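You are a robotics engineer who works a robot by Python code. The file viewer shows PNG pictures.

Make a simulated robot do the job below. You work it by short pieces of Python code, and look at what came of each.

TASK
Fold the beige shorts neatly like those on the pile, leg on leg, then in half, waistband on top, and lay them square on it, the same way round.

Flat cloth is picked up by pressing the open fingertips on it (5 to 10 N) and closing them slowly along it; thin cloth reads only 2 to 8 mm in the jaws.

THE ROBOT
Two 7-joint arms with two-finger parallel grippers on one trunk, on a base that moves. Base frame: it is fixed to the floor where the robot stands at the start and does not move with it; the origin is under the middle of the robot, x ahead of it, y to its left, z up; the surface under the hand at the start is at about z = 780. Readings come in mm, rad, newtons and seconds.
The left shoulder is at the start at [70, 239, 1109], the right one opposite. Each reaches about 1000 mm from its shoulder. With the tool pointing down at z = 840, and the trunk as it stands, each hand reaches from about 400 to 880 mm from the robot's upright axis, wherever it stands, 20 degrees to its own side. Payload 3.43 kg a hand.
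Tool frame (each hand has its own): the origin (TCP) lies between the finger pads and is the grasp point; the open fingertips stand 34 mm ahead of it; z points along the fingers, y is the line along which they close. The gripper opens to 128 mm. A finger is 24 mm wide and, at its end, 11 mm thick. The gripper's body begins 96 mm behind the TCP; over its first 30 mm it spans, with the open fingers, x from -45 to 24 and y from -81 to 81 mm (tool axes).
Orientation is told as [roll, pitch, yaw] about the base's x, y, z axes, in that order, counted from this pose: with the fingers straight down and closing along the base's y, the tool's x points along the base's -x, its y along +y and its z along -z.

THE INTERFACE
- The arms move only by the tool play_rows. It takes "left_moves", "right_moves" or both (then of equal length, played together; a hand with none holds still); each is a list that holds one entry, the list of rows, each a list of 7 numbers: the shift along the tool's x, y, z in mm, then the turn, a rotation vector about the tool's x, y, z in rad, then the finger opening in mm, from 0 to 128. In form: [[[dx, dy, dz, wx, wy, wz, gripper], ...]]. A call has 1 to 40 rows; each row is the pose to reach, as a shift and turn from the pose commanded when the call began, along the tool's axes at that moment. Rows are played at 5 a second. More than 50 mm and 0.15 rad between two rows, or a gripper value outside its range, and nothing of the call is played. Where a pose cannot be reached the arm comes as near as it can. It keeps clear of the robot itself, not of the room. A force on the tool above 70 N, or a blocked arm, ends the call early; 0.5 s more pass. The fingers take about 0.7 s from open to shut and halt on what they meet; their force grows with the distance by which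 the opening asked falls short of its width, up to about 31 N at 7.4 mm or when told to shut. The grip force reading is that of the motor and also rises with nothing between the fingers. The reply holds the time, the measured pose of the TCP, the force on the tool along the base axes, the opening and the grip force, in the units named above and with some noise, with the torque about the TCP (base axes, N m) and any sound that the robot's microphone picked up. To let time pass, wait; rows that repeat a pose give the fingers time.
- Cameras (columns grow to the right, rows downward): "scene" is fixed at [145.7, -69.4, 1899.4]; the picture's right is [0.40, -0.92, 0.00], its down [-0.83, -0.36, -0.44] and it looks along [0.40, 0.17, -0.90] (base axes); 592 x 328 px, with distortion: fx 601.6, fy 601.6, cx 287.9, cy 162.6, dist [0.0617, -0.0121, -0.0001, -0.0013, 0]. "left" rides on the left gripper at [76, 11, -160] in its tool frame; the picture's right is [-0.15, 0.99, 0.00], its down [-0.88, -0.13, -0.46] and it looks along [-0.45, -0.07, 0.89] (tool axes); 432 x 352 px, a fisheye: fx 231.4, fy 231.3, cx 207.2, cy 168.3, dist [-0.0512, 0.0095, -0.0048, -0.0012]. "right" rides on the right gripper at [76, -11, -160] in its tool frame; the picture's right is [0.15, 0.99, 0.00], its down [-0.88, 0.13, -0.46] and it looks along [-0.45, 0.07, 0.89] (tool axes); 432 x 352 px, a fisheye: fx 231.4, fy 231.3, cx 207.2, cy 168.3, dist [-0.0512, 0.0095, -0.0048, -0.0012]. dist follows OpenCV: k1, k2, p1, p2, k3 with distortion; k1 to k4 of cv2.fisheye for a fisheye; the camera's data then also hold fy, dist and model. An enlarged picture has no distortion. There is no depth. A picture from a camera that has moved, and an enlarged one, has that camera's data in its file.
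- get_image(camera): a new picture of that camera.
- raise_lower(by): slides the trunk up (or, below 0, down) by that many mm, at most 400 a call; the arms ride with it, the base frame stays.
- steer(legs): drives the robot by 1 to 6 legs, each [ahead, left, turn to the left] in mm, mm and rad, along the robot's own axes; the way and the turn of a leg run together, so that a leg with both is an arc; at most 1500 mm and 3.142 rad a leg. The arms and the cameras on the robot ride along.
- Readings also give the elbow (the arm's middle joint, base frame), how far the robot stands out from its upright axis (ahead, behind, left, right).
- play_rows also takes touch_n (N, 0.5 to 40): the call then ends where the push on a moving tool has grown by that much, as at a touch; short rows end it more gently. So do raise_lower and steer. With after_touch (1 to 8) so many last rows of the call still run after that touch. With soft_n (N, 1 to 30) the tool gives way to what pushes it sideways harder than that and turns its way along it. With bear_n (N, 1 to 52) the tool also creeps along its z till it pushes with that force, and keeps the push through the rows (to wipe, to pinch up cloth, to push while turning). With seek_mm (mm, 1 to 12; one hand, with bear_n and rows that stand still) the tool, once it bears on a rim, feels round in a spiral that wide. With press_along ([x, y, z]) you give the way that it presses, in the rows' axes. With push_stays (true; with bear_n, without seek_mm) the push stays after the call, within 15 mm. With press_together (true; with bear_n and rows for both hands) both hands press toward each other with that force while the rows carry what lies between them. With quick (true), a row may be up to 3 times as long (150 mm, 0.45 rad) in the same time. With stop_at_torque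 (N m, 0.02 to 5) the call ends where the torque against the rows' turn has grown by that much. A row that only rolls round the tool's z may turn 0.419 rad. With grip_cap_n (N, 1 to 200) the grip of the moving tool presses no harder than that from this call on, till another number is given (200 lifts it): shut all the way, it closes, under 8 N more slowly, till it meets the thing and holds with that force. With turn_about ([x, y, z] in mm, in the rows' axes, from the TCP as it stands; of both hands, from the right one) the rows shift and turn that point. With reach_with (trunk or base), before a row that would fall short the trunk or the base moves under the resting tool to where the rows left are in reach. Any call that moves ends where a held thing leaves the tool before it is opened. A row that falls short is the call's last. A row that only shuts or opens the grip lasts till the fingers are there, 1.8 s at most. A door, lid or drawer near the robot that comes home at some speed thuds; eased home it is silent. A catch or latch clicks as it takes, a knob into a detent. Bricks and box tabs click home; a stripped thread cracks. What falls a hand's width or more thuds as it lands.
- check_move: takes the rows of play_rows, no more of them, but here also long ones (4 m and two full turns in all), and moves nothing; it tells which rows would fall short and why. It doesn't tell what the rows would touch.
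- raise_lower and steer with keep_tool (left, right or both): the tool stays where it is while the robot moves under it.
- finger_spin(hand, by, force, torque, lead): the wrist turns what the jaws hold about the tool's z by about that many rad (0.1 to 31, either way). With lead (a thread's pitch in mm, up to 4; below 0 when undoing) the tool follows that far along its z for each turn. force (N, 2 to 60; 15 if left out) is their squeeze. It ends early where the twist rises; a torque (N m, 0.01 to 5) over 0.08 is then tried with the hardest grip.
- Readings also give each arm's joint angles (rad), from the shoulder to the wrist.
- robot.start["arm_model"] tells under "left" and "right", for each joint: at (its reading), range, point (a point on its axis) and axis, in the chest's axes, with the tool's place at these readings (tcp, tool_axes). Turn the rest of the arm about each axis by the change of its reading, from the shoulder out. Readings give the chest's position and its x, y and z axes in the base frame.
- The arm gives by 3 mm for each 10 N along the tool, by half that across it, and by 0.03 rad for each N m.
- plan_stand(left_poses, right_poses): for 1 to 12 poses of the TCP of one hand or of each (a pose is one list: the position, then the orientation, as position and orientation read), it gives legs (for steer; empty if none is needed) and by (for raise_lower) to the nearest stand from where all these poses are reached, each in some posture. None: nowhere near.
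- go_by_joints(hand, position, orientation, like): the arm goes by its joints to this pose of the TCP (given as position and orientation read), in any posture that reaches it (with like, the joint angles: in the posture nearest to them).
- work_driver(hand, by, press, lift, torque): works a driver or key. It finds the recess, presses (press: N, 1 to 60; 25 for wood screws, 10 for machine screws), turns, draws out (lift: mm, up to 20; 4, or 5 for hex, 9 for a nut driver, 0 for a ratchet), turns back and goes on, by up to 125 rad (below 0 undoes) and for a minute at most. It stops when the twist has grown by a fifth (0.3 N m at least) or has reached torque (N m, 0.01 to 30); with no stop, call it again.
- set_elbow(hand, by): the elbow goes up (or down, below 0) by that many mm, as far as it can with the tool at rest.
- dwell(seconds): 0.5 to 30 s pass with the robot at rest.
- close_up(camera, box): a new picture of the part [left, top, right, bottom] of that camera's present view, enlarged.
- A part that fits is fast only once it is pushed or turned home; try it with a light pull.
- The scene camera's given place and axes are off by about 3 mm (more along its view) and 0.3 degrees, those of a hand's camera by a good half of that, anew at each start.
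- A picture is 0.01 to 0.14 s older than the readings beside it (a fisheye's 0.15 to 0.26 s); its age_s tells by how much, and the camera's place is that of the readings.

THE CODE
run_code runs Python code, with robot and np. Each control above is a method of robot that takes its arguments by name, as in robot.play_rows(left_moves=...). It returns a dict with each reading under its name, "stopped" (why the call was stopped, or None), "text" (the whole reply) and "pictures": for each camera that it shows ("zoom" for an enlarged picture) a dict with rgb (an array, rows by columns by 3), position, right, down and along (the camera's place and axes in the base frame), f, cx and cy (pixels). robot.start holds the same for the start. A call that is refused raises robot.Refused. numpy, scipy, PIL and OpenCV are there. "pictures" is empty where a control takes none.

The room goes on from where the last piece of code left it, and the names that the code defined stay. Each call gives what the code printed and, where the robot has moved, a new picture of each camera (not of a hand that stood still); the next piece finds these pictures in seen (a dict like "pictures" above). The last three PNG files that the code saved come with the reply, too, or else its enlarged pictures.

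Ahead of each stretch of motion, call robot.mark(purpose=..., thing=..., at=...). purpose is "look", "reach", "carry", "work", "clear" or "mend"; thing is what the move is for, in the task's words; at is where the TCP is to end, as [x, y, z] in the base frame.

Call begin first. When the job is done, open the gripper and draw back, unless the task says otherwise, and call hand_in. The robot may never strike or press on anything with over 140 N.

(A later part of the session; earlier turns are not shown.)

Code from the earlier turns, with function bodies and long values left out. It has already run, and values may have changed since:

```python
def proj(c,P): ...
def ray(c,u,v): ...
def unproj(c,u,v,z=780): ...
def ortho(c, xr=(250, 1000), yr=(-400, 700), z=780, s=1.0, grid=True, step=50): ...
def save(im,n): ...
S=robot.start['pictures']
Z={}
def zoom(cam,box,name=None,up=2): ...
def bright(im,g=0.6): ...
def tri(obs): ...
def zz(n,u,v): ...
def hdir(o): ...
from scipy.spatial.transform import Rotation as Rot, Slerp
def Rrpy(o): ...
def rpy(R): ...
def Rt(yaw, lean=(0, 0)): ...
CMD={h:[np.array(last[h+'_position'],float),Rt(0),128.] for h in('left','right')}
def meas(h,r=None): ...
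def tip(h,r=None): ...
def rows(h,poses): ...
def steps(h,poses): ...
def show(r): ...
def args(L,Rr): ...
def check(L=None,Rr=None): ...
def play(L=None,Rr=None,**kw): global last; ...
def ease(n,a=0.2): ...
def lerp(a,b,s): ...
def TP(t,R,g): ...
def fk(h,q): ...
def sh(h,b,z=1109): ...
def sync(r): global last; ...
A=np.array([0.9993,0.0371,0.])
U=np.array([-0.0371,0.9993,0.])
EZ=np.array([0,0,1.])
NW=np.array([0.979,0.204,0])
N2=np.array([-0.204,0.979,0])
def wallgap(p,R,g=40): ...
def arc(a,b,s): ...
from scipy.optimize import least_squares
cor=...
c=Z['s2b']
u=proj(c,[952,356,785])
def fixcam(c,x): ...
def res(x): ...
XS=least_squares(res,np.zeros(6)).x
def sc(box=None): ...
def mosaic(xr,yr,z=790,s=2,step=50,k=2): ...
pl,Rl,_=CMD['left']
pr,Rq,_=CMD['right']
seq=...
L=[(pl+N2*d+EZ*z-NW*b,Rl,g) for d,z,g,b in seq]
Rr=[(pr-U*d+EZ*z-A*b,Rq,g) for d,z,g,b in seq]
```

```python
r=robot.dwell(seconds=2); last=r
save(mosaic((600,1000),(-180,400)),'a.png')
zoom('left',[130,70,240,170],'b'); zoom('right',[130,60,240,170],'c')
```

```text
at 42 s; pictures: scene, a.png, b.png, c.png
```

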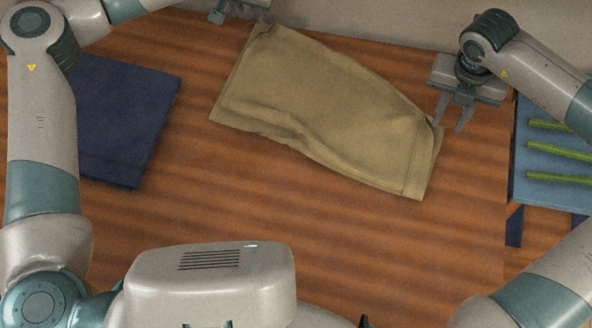

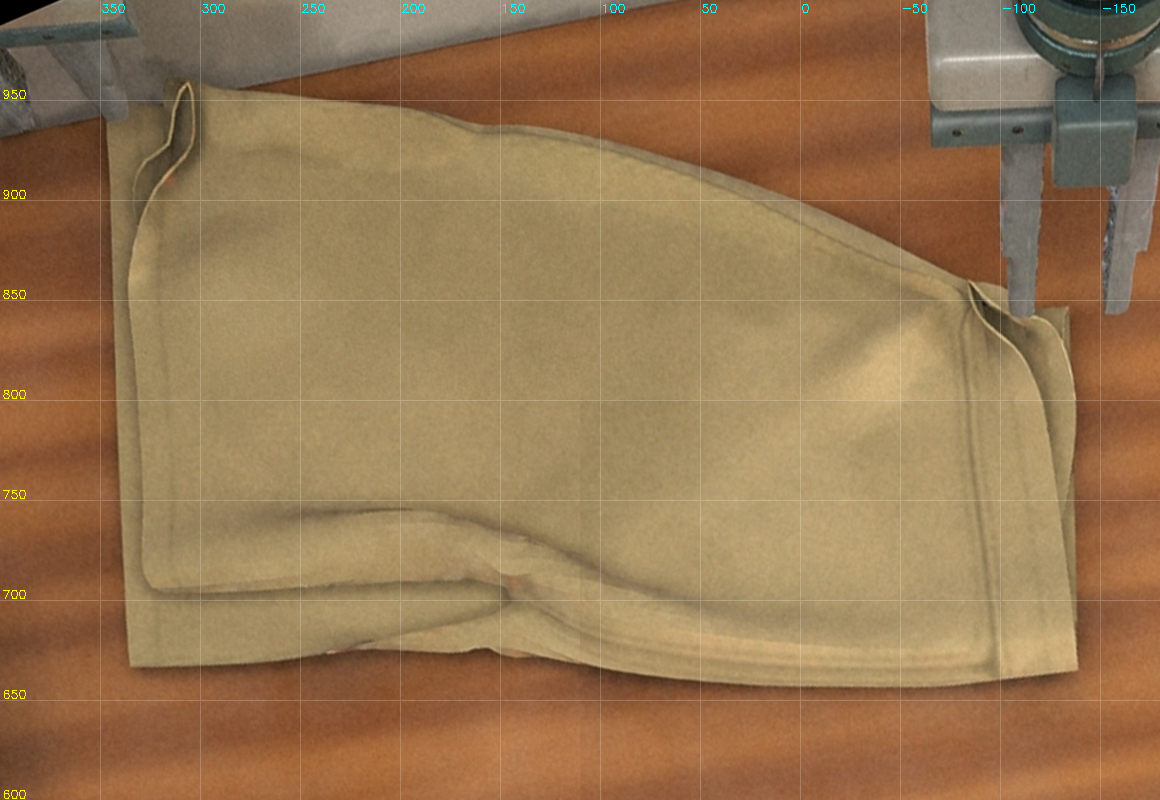

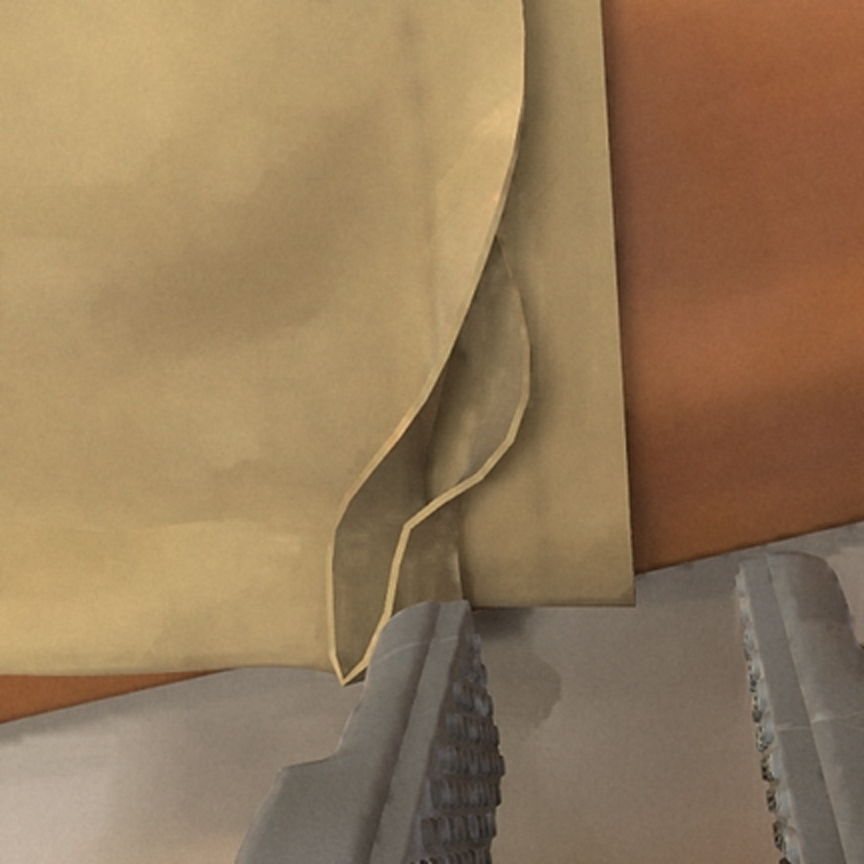

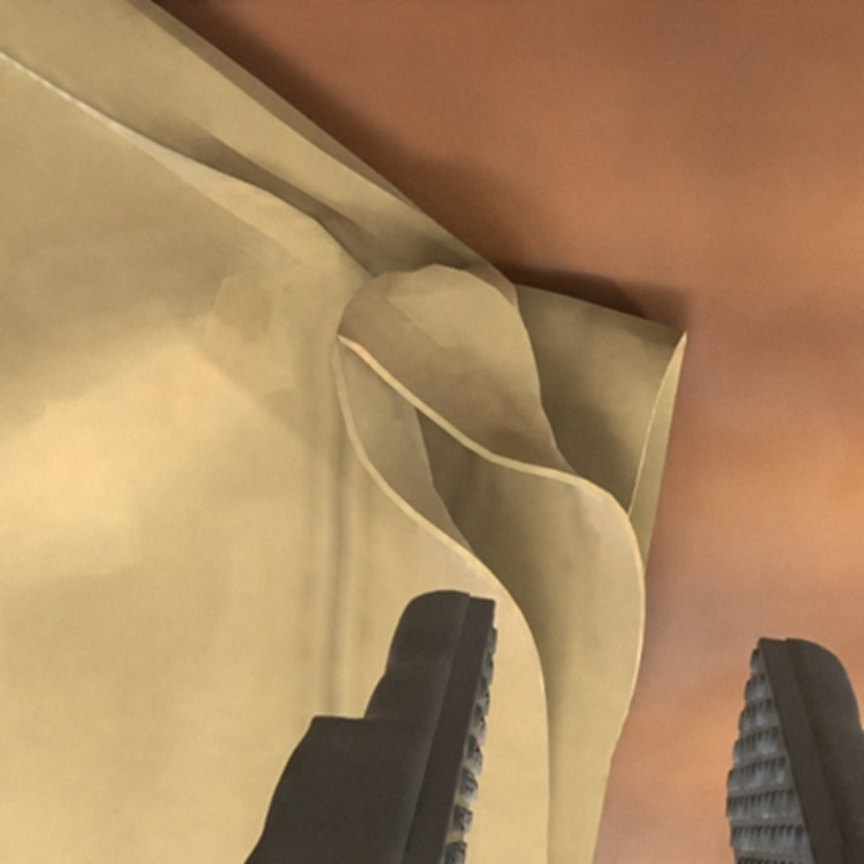

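```python
zoom('scene',[200,90,290,140],'a'); zoom('scene',[260,105,350,165],'b'); zoom('right',[0,130,60,200],'c')
```

```text
at 42 s; pictures: a.png, b.png, c.png
```

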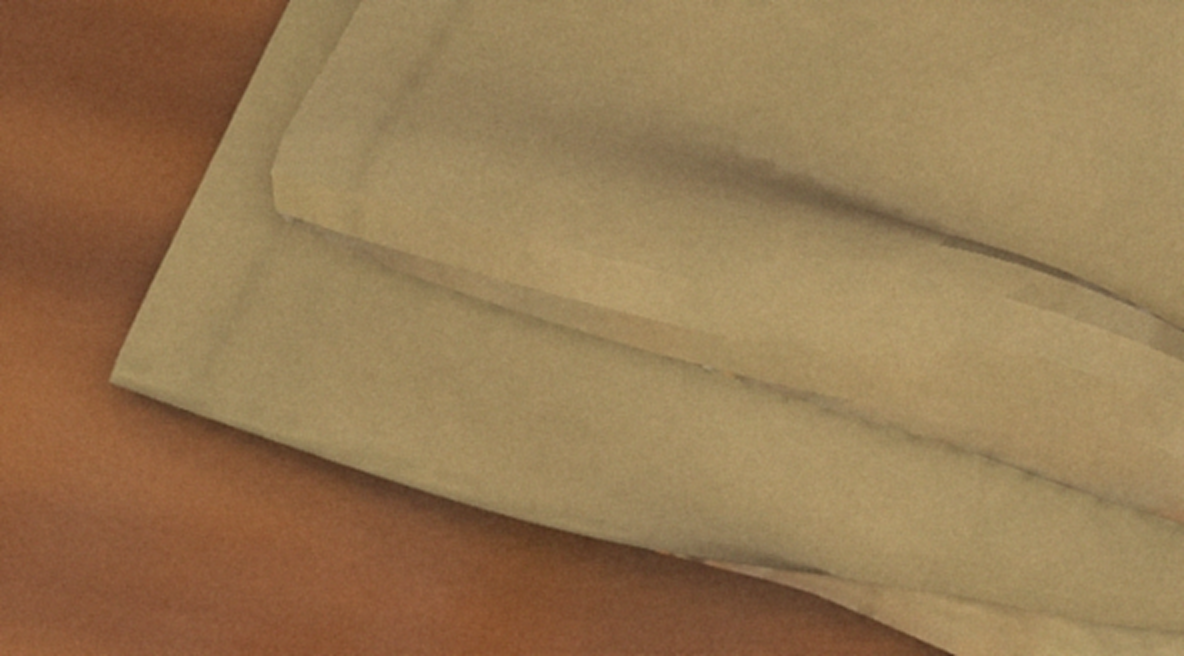

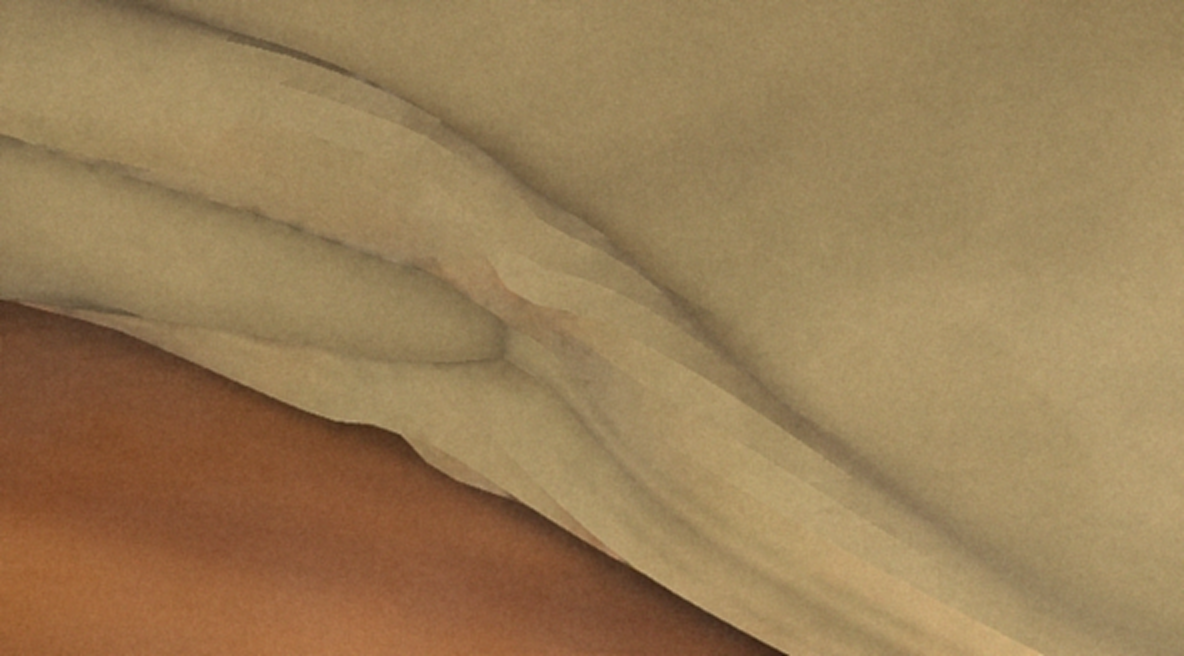

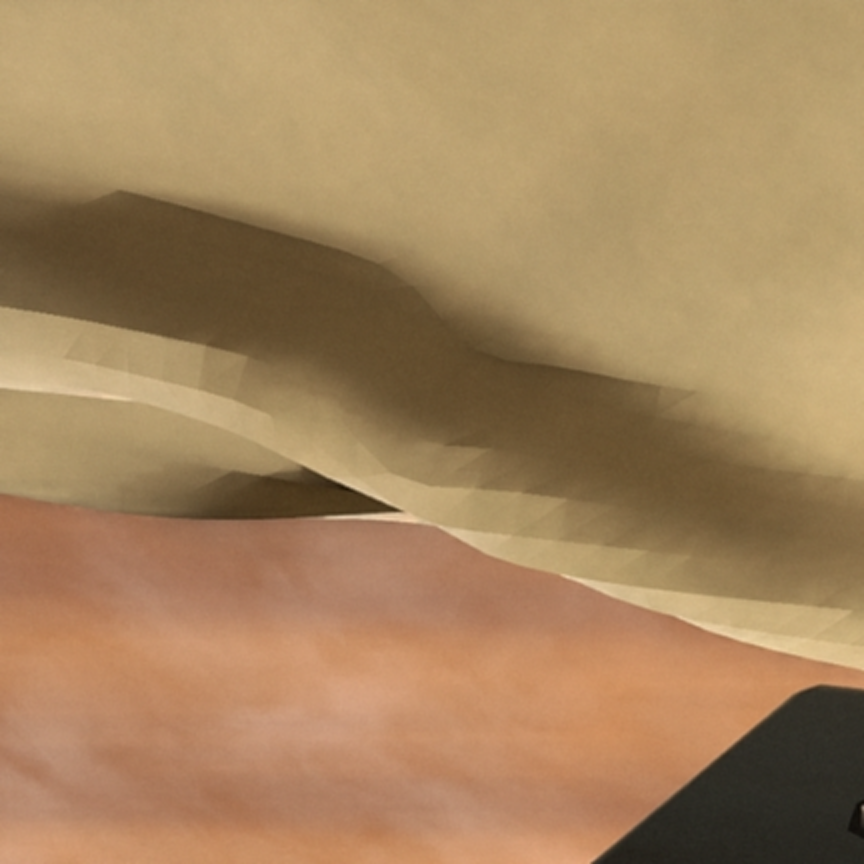

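```python
from scipy.interpolate import PchipInterpolator
def spline(W,ns):
    # W: waypoints (first is the start), ns: rows per leg -> array of rows
    t=np.r_[0,np.cumsum(ns)]; return PchipInterpolator(t,np.array(W,float),axis=0)(np.arange(1,t[-1]+1))
def path(h,W,ns,start):
    # waypoint: tip x,y,z, yaw, leanx, leany, gap
    p,R,g=CMD[h]; t=p+34*R[:,2]
    Q=spline([[*t,*start,g]]+W,ns); return [TP(q[:3],Rt(q[3],q[4:6]),float(np.clip(q[6],0,128))) for q in Q]
ol=[6,19.6,4.1]; orr=[-177.7,0,0]
ns=[3,2,4,2,2]
L=path('left',[[925,275,838,*ol,12],[932,268,797,*ol,12],[930,322,792,*ol,12],[929,328,789,*ol,12],[915,330,830,*ol,12]],ns,ol)
Rr=path('right',[[829,-58,840,*orr,12],[833,-48,797,*orr,12],[833,-112,791,*orr,12],[833,-117,787,*orr,12],[826,-122,835,*orr,12]],ns,orr)
print([round(wallgap(*p)) for p in L]); check(L,Rr)
robot.mark(purpose='work',thing='smooth the curled corners of the beige shorts',at=[918,326,821])
r=play(L,Rr)
save(mosaic((600,1000),(-180,400)),'a.png')
zoom('left',[130,70,260,180],'b'); zoom('right',[130,60,260,180],'c')
```

```text
[43, 41, 38, 34, 32, 31, 28, 25, 23, 23, 23, 27, 36]
left 13 max step 29.9 mm 0.000 rad
right 13 max step 34.7 mm 0.000 rad
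every row is in reach
t 45.3 stopped None base [160.0, 19.8, 0.218] chest z 1107.8
left tcp [903.8, 328.6, 862.3] tip [915.1 331.  830.3] rpy [  2.2 -19.8   5.6] F [0.2, 0.0, -0.8] gap 12.2 gf 0.1 elbow [538.0, 498.0, 1103.0]
right tcp [825.8, -121.5, 869.4] tip [ 825.8 -121.6  835.4] rpy [   0.1    0.  -177.7] F [-0.1, 0.2, -0.5] gap 12.2 gf 0.1 elbow [653.0, -416.0, 1116.0]
at 45 s; pictures: scene, right, left, a.png, b.png, c.png
```

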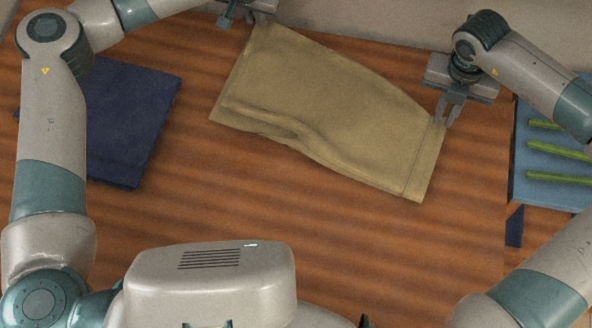

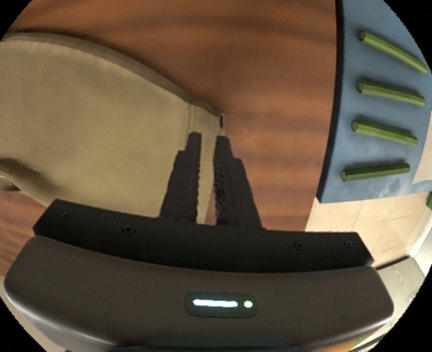

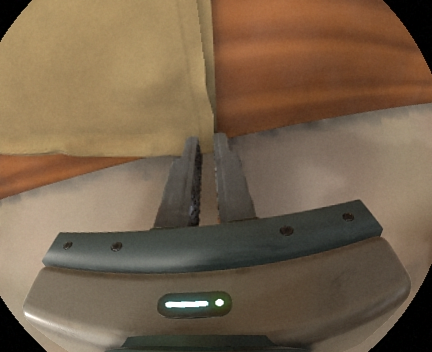

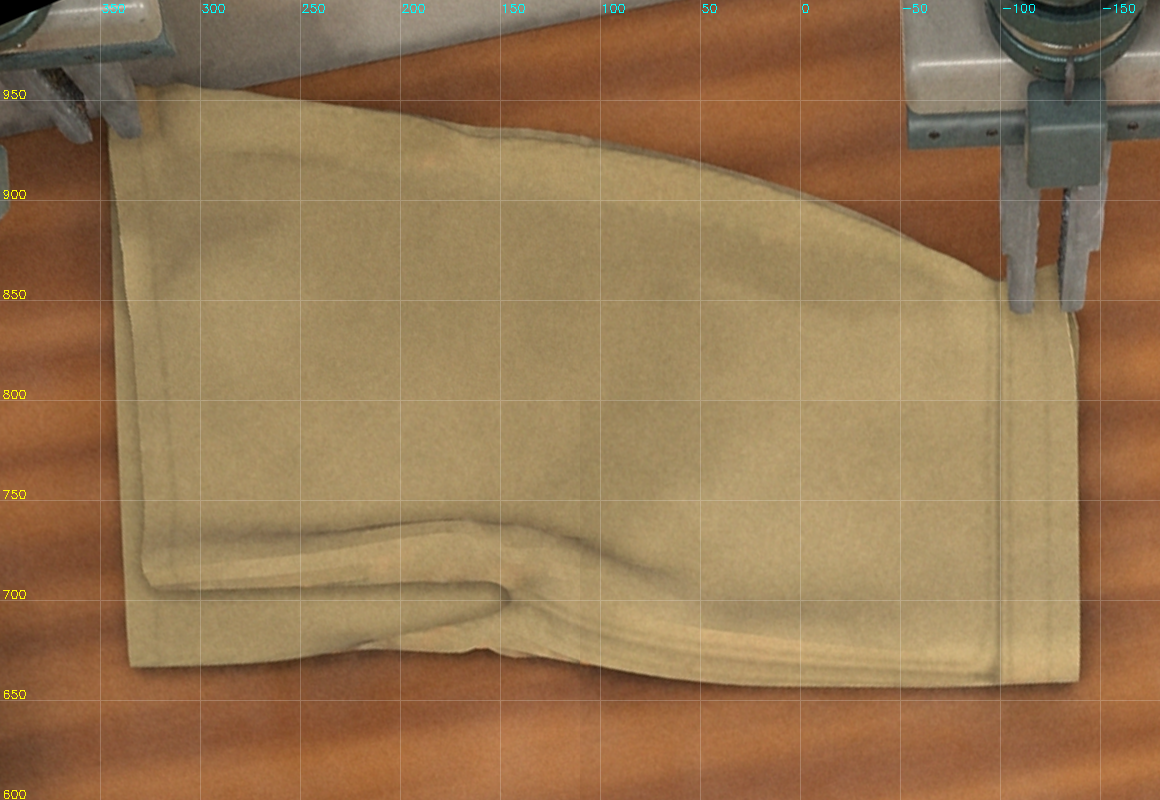

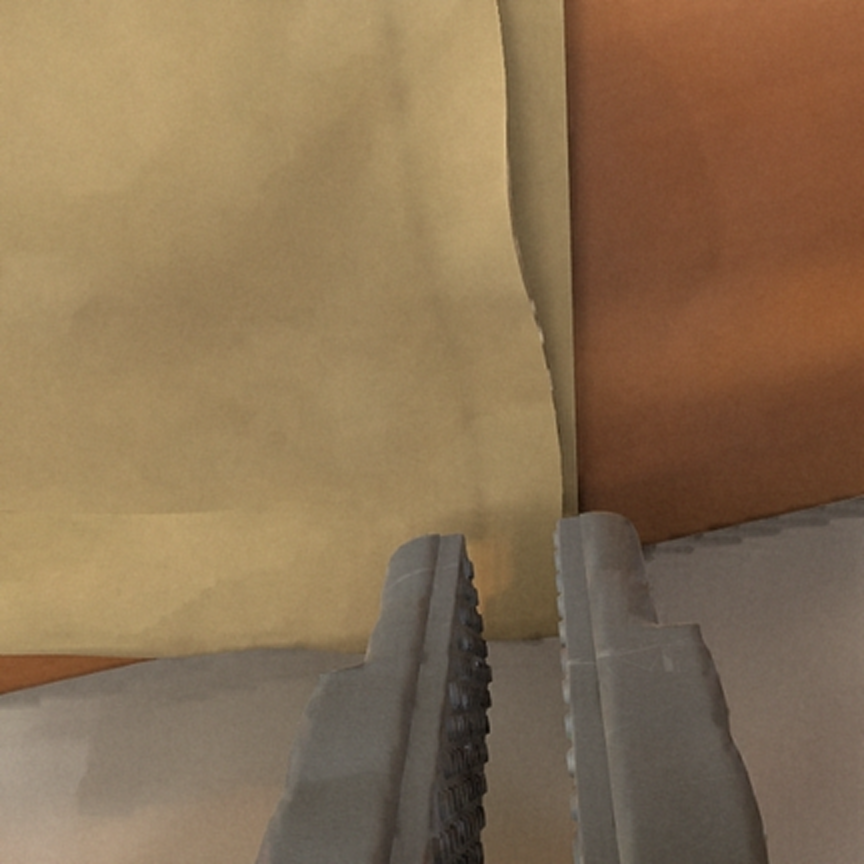

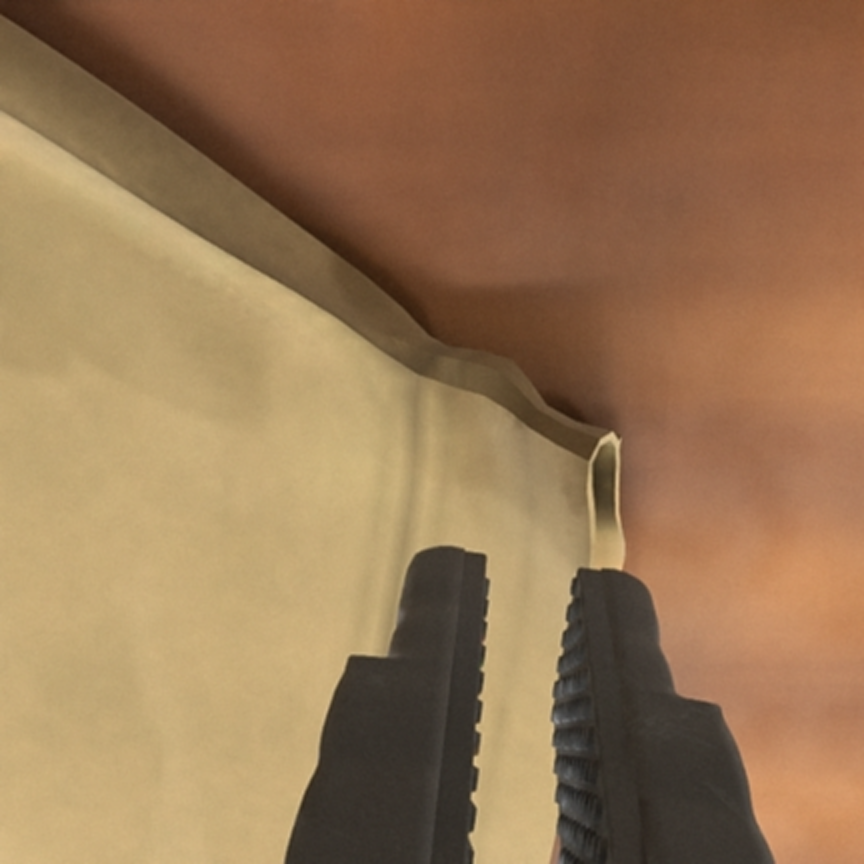

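```python
ov=[3,0,0]
L=path('left',[[800,245,862,4,8,2,12],[700,146,838,*ov,12],[693,140,792,*ov,12],[675,141,789,*ov,12],[645,143,788,*ov,12],[640,150,835,*ov,12]],[5,4,3,2,3,3],ol)
check(L)
robot.mark(purpose='work',thing='smooth the crotch fold of the beige shorts',at=[645,143,822])
r=play(L)
save(mosaic((600,1000),(-180,400)),'a.png')
zoom('left',[130,60,400,240],'b')
```

```text
left 20 max step 43.7 mm 0.047 rad
every row is in reach
t 49.8 stopped None base [160.0, 19.8, 0.218] chest z 1108.8
left tcp [638.9, 149.7, 869.0] tip [638.9 149.8 835. ] rpy [0.1 0.  2.8] F [-0.2, 0.5, 0.0] gap 12.2 gf 0.0 elbow [550.0, 477.0, 1117.0]
right tcp [825.4, -121.7, 869.5] tip [ 825.4 -121.8  835.5] rpy [   0.1    0.  -177.7] F [0.1, -0.4, 0.2] gap 12.2 gf 0.1 elbow [653.0, -415.0, 1116.0]
at 50 s; pictures: scene, left, a.png, b.png
```

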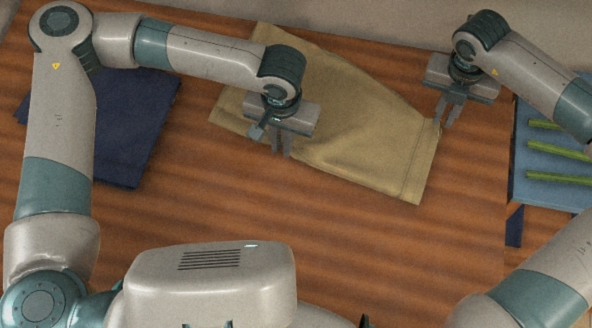

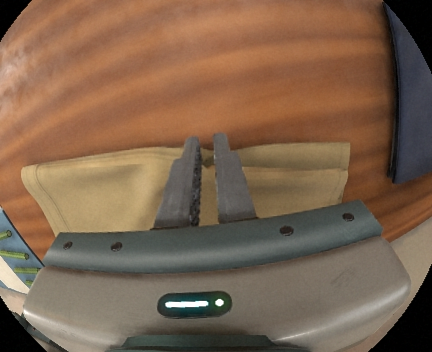

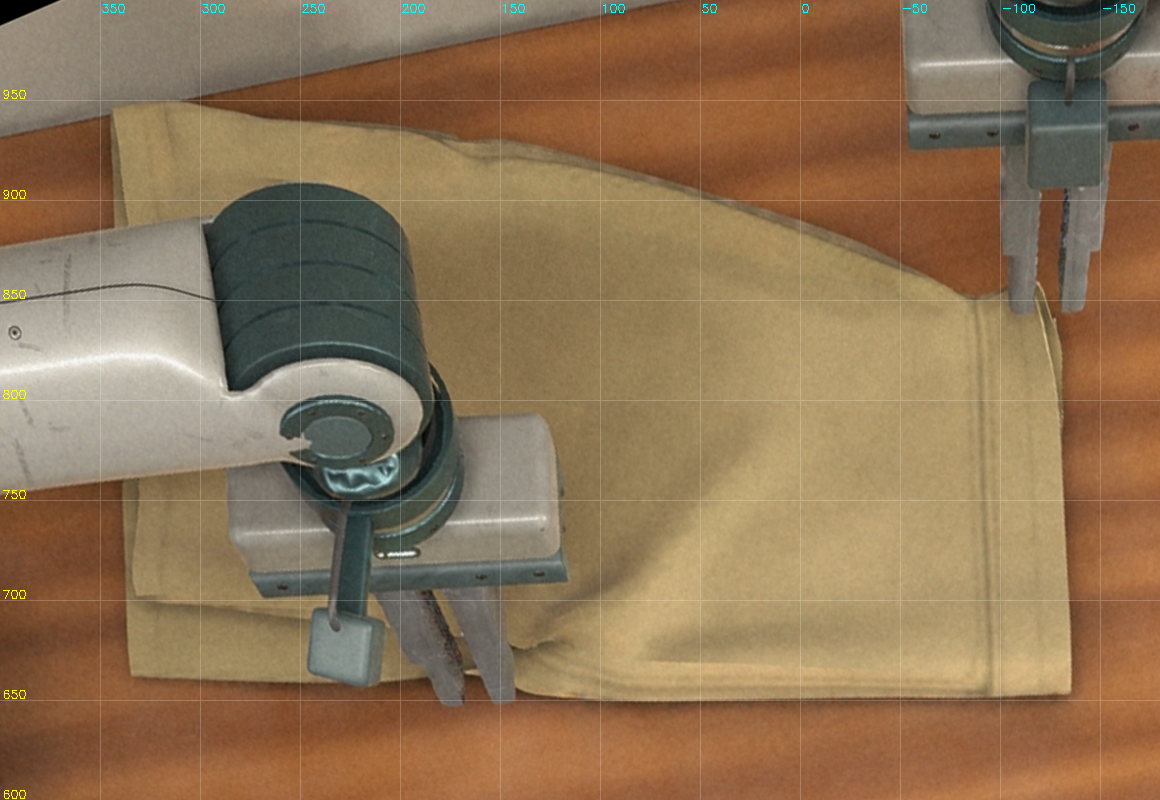

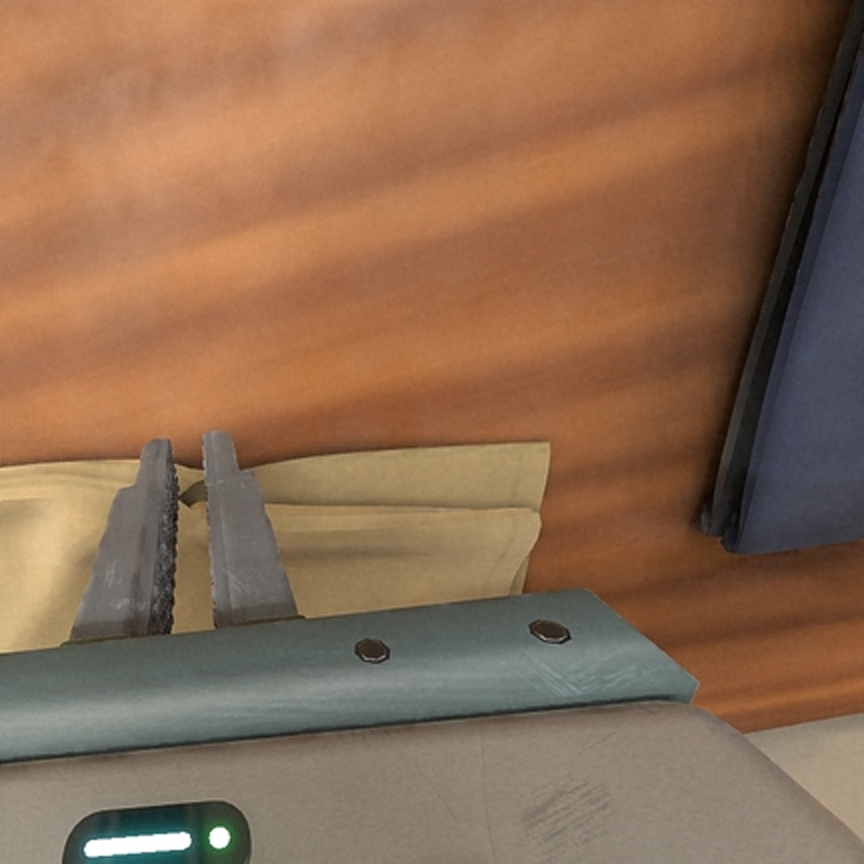

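```python
zoom('left',[275,120,365,210],'a'); zoom('left',[150,115,280,215],'b'); zoom('right',[0,130,70,220],'c')
```

```text
at 50 s; pictures: a.png, b.png, c.png
```

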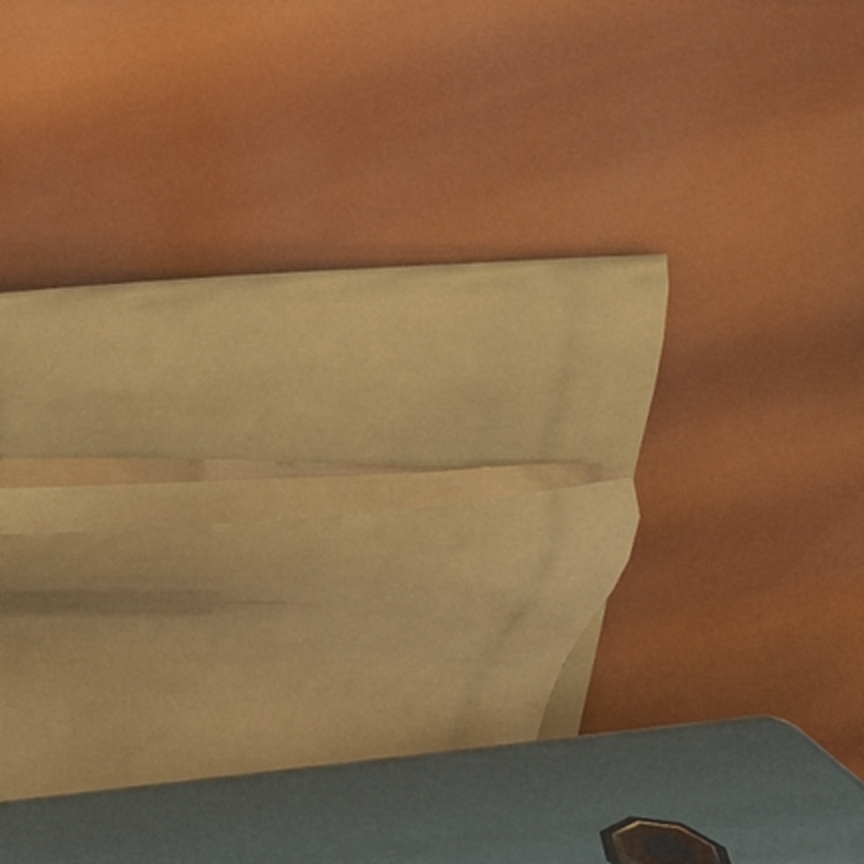

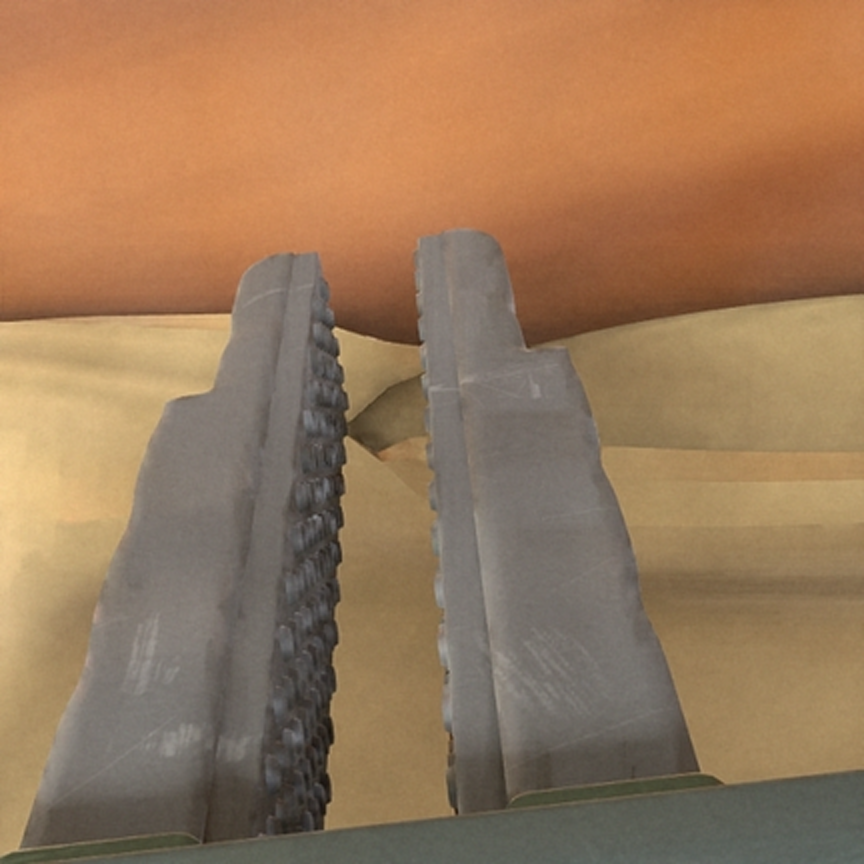

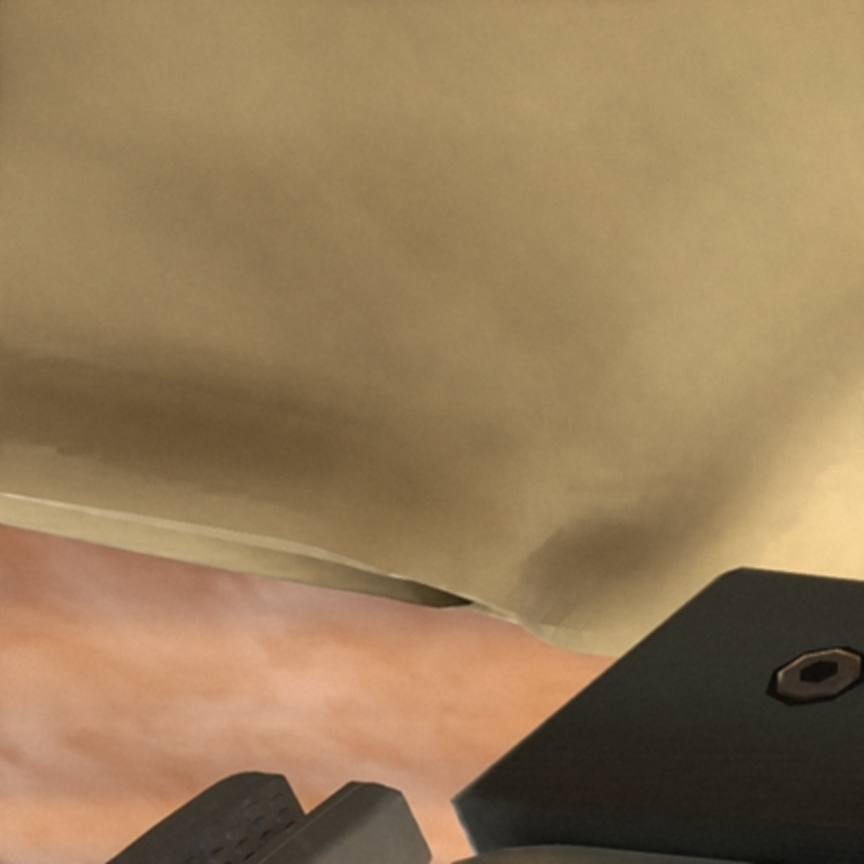

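```python
oq=[-88,0,0]
robot.mark(purpose='mend',thing='rolled inner edge of the upper leg',at=[686,305,826])
n=13; p0=CMD['left'][0].copy()
L=[(lerp(p0,[680,310,866],s),Rt(lerp(3,-88,s)),12) for s in ease(n)]
check(L); r=play(L)
zoom('left',[140,50,300,200],'b')
save(ortho(Z['b'],(630,790),(240,380),790,6,step=10),'c.png')
```

```text
left 13 max step 14.8 mm 0.143 rad
every row is in reach
t 53.0 stopped None base [160.0, 19.8, 0.218] chest z 1104.8
left tcp [678.9, 310.6, 866.2] tip [678.8 310.6 832.2] rpy [ -0.1   0.  -87.9] F [0.2, 0.1, -0.4] gap 12.2 gf 0.1 elbow [470.0, 579.0, 1113.0]
right tcp [825.3, -121.1, 869.8] tip [ 825.4 -121.2  835.8] rpy [   0.1    0.1 -177.7] F [0.0, 0.0, -0.1] gap 12.2 gf 0.1 elbow [653.0, -415.0, 1119.0]
at 53 s; pictures: scene, left, b.png, c.png
```

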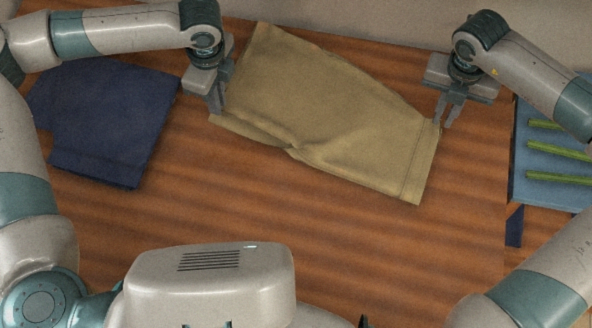

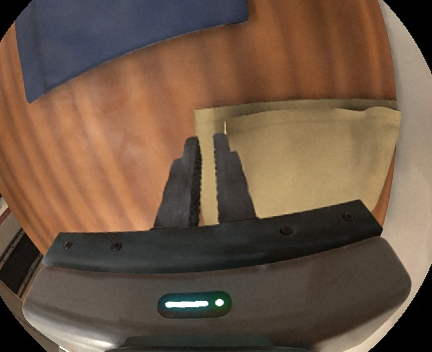

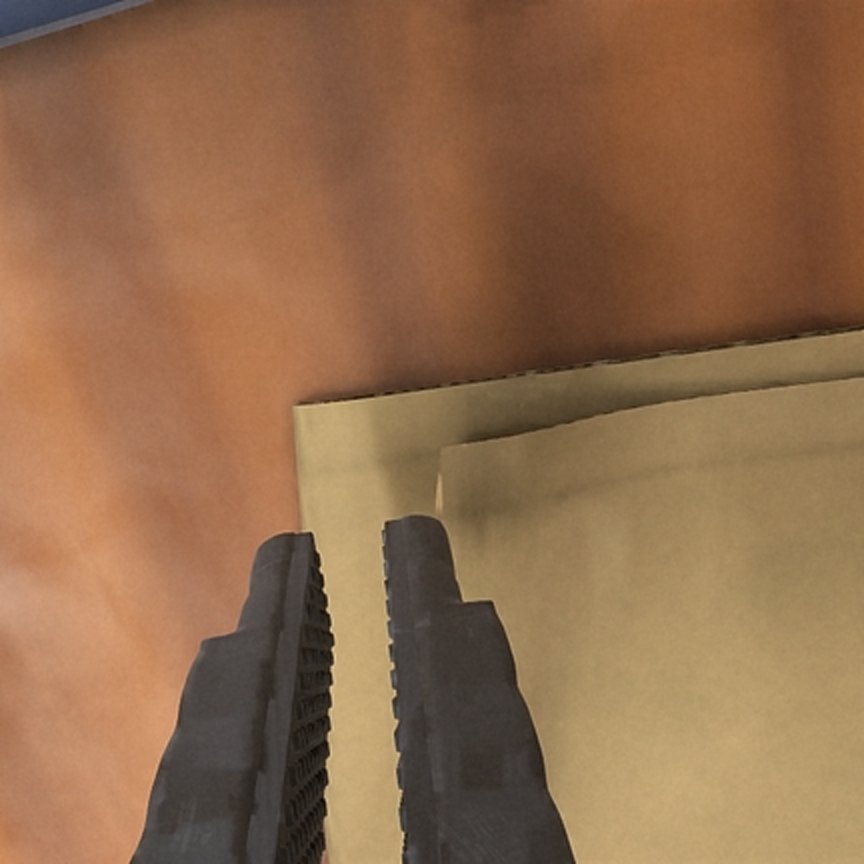

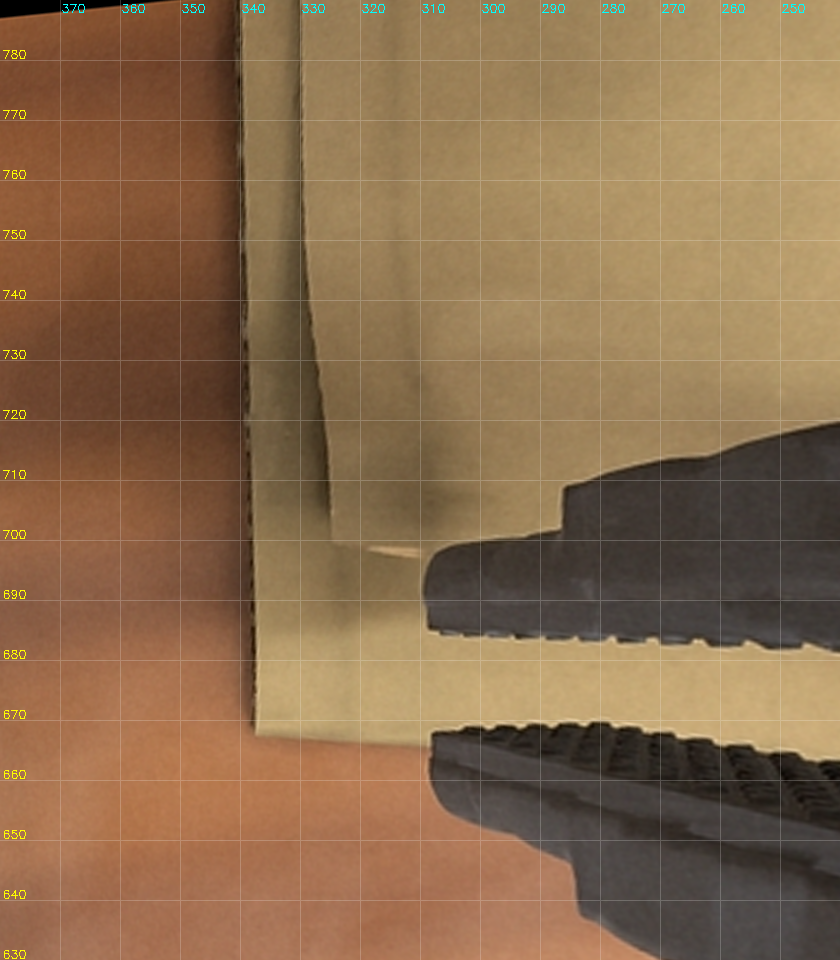

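```python
L=path('left',[[695,309,806,*oq,12],[696,309,792,*oq,12],[716,310,791,*oq,12],[738,311,791,*oq,12]],[2,2,3,3],oq)
r=play(L)
zoom('left',[130,70,290,220],'b'); zoom('scene',[195,60,320,160],'a')
```

```text
t 55.5 stopped None base [160.0, 19.8, 0.218] chest z 1104.8
left tcp [737.3, 311.9, 825.5] tip [737.2 311.9 791.5] rpy [ -0.1   0.  -87.9] F [-0.2, 0.5, 0.8] gap 12.2 gf 0.3 elbow [497.0, 552.0, 1088.0]
right tcp [825.2, -121.0, 869.8] tip [ 825.2 -121.1  835.8] rpy [   0.1    0.  -177.6] F [-0.2, -0.3, 0.1] gap 12.2 gf 0.0 elbow [653.0, -415.0, 1120.0]
at 56 s; pictures: scene, left, b.png, a.png
```

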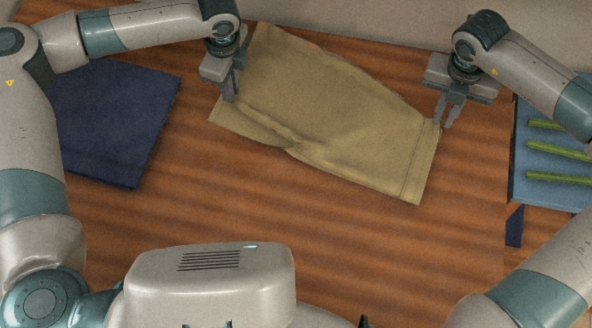

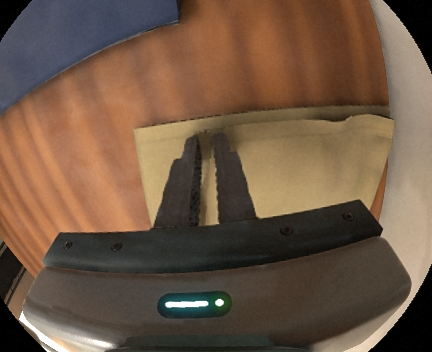

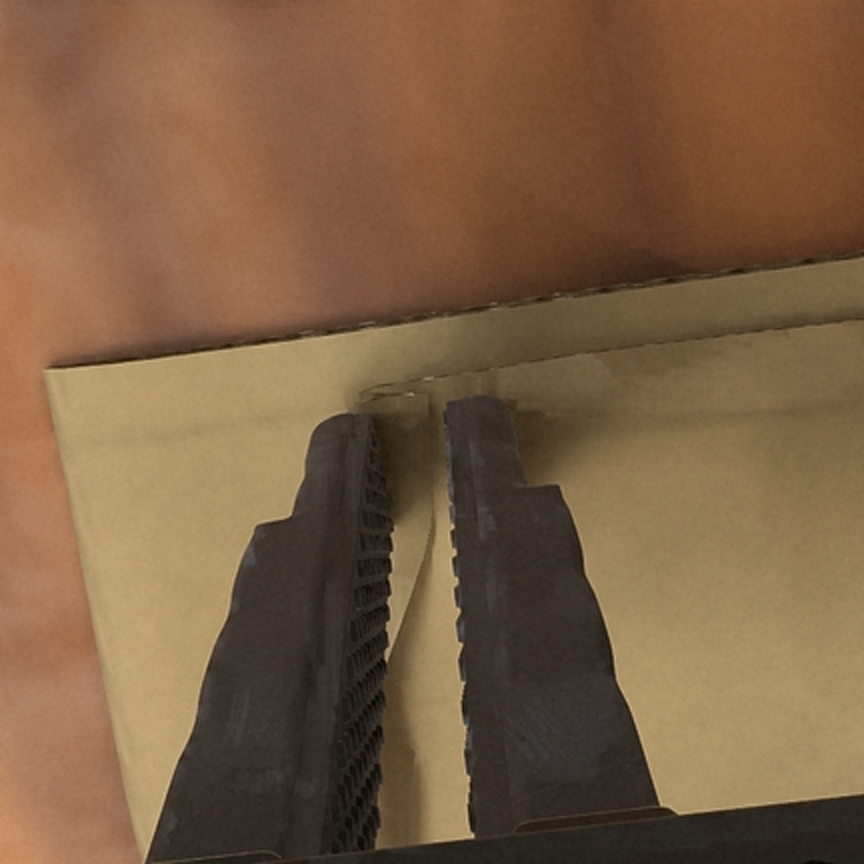

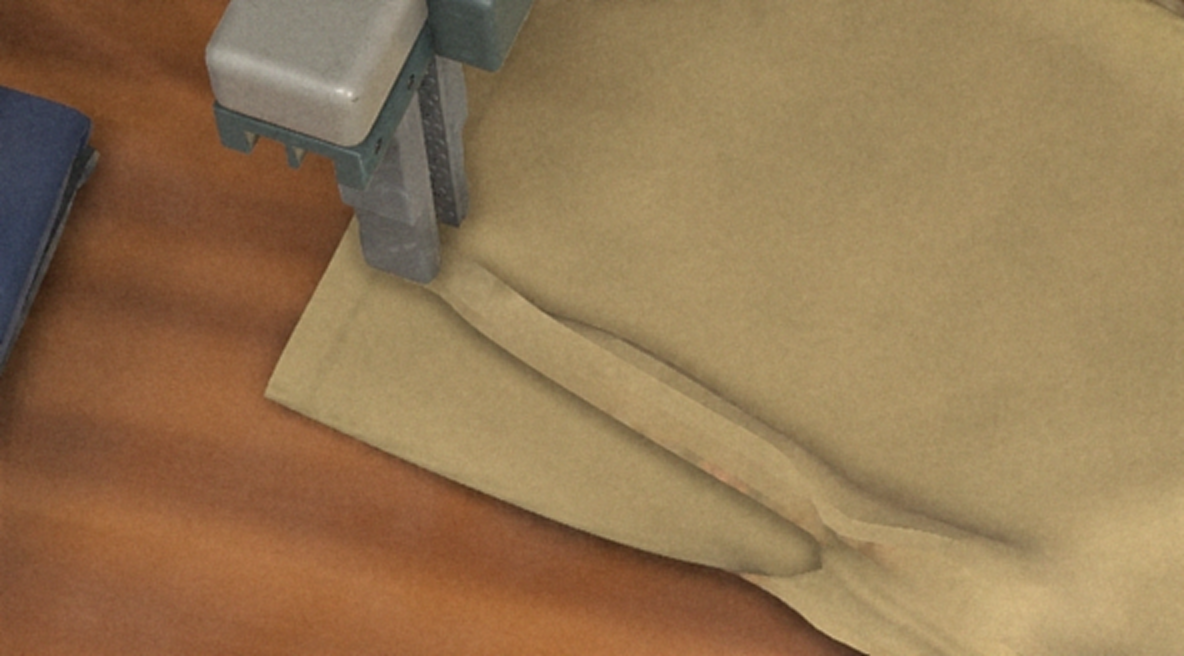

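```python
L=path('left',[[716,312,790,*oq,12],[696,312,788.5,*oq,12],[682,312,787.5,*oq,12],[678,310,815,*oq,12]],[3,2,2,2],oq)
r=play(L)
zoom('left',[130,70,290,220],'b'); zoom('scene',[195,60,340,170],'a')
```

```text
t 57.9 stopped None base [160.0, 19.8, 0.218] chest z 1106.0
left tcp [676.7, 310.8, 849.0] tip [676.7 310.8 815. ] rpy [  0.    0.  -87.9] F [0.6, -0.1, -0.2] gap 12.2 gf 0.0 elbow [469.0, 580.0, 1102.0]
right tcp [825.2, -121.0, 869.8] tip [ 825.2 -121.1  835.8] rpy [   0.1    0.  -177.6] F [0.0, 0.0, 0.4] gap 12.2 gf 0.1 elbow [653.0, -415.0, 1120.0]
at 58 s; pictures: scene, left, b.png, a.png
```

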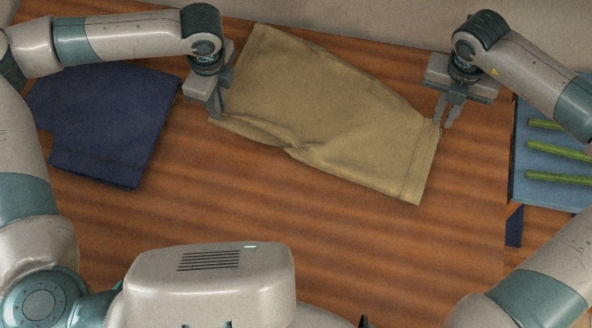

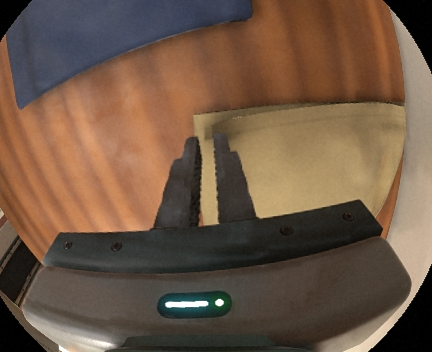

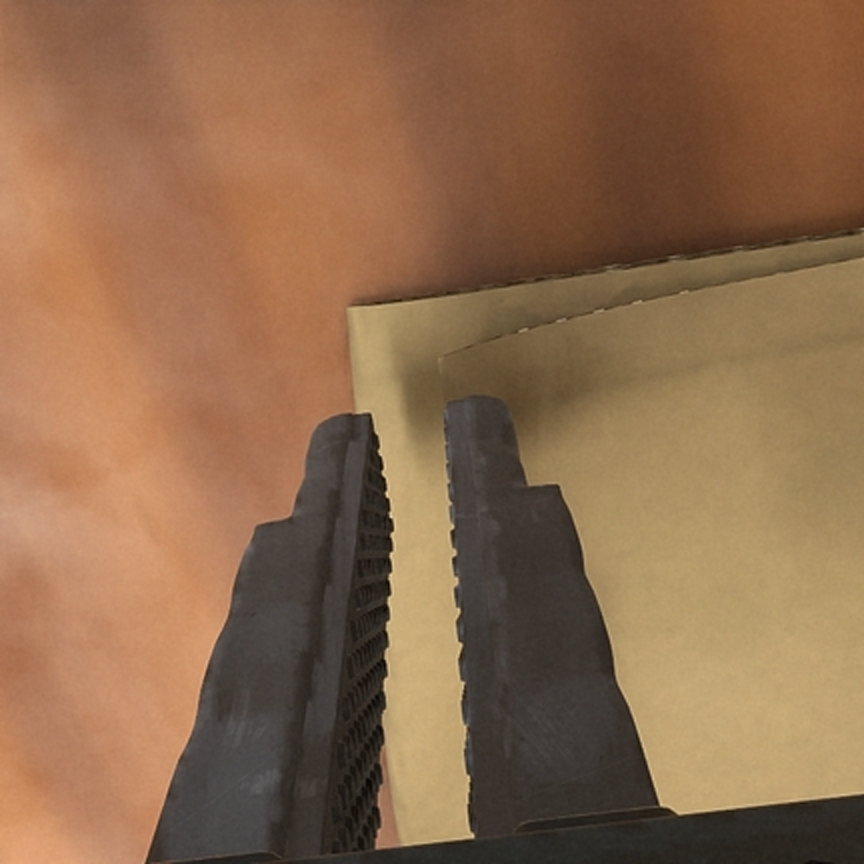

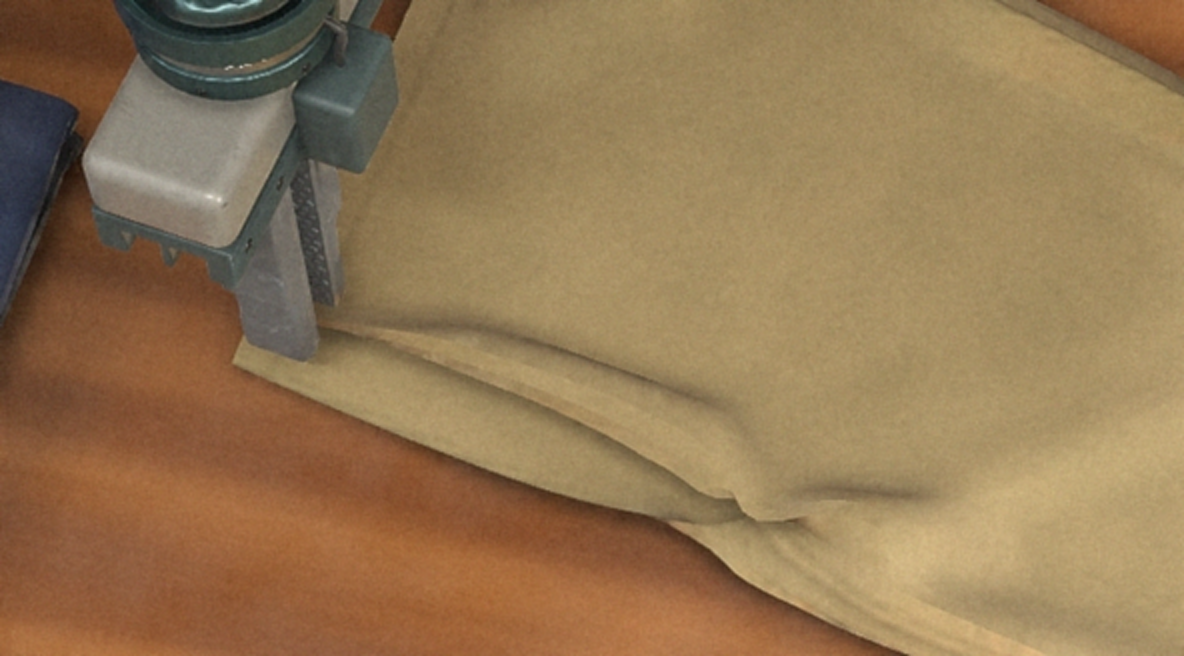

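```python
save(mosaic((600,1000),(-180,400)),'a.png')
zoom('scene',[215,105,325,170],'b'); zoom('right',[0,130,70,220],'c')
```

```text
at 58 s; pictures: a.png, b.png, c.png
```

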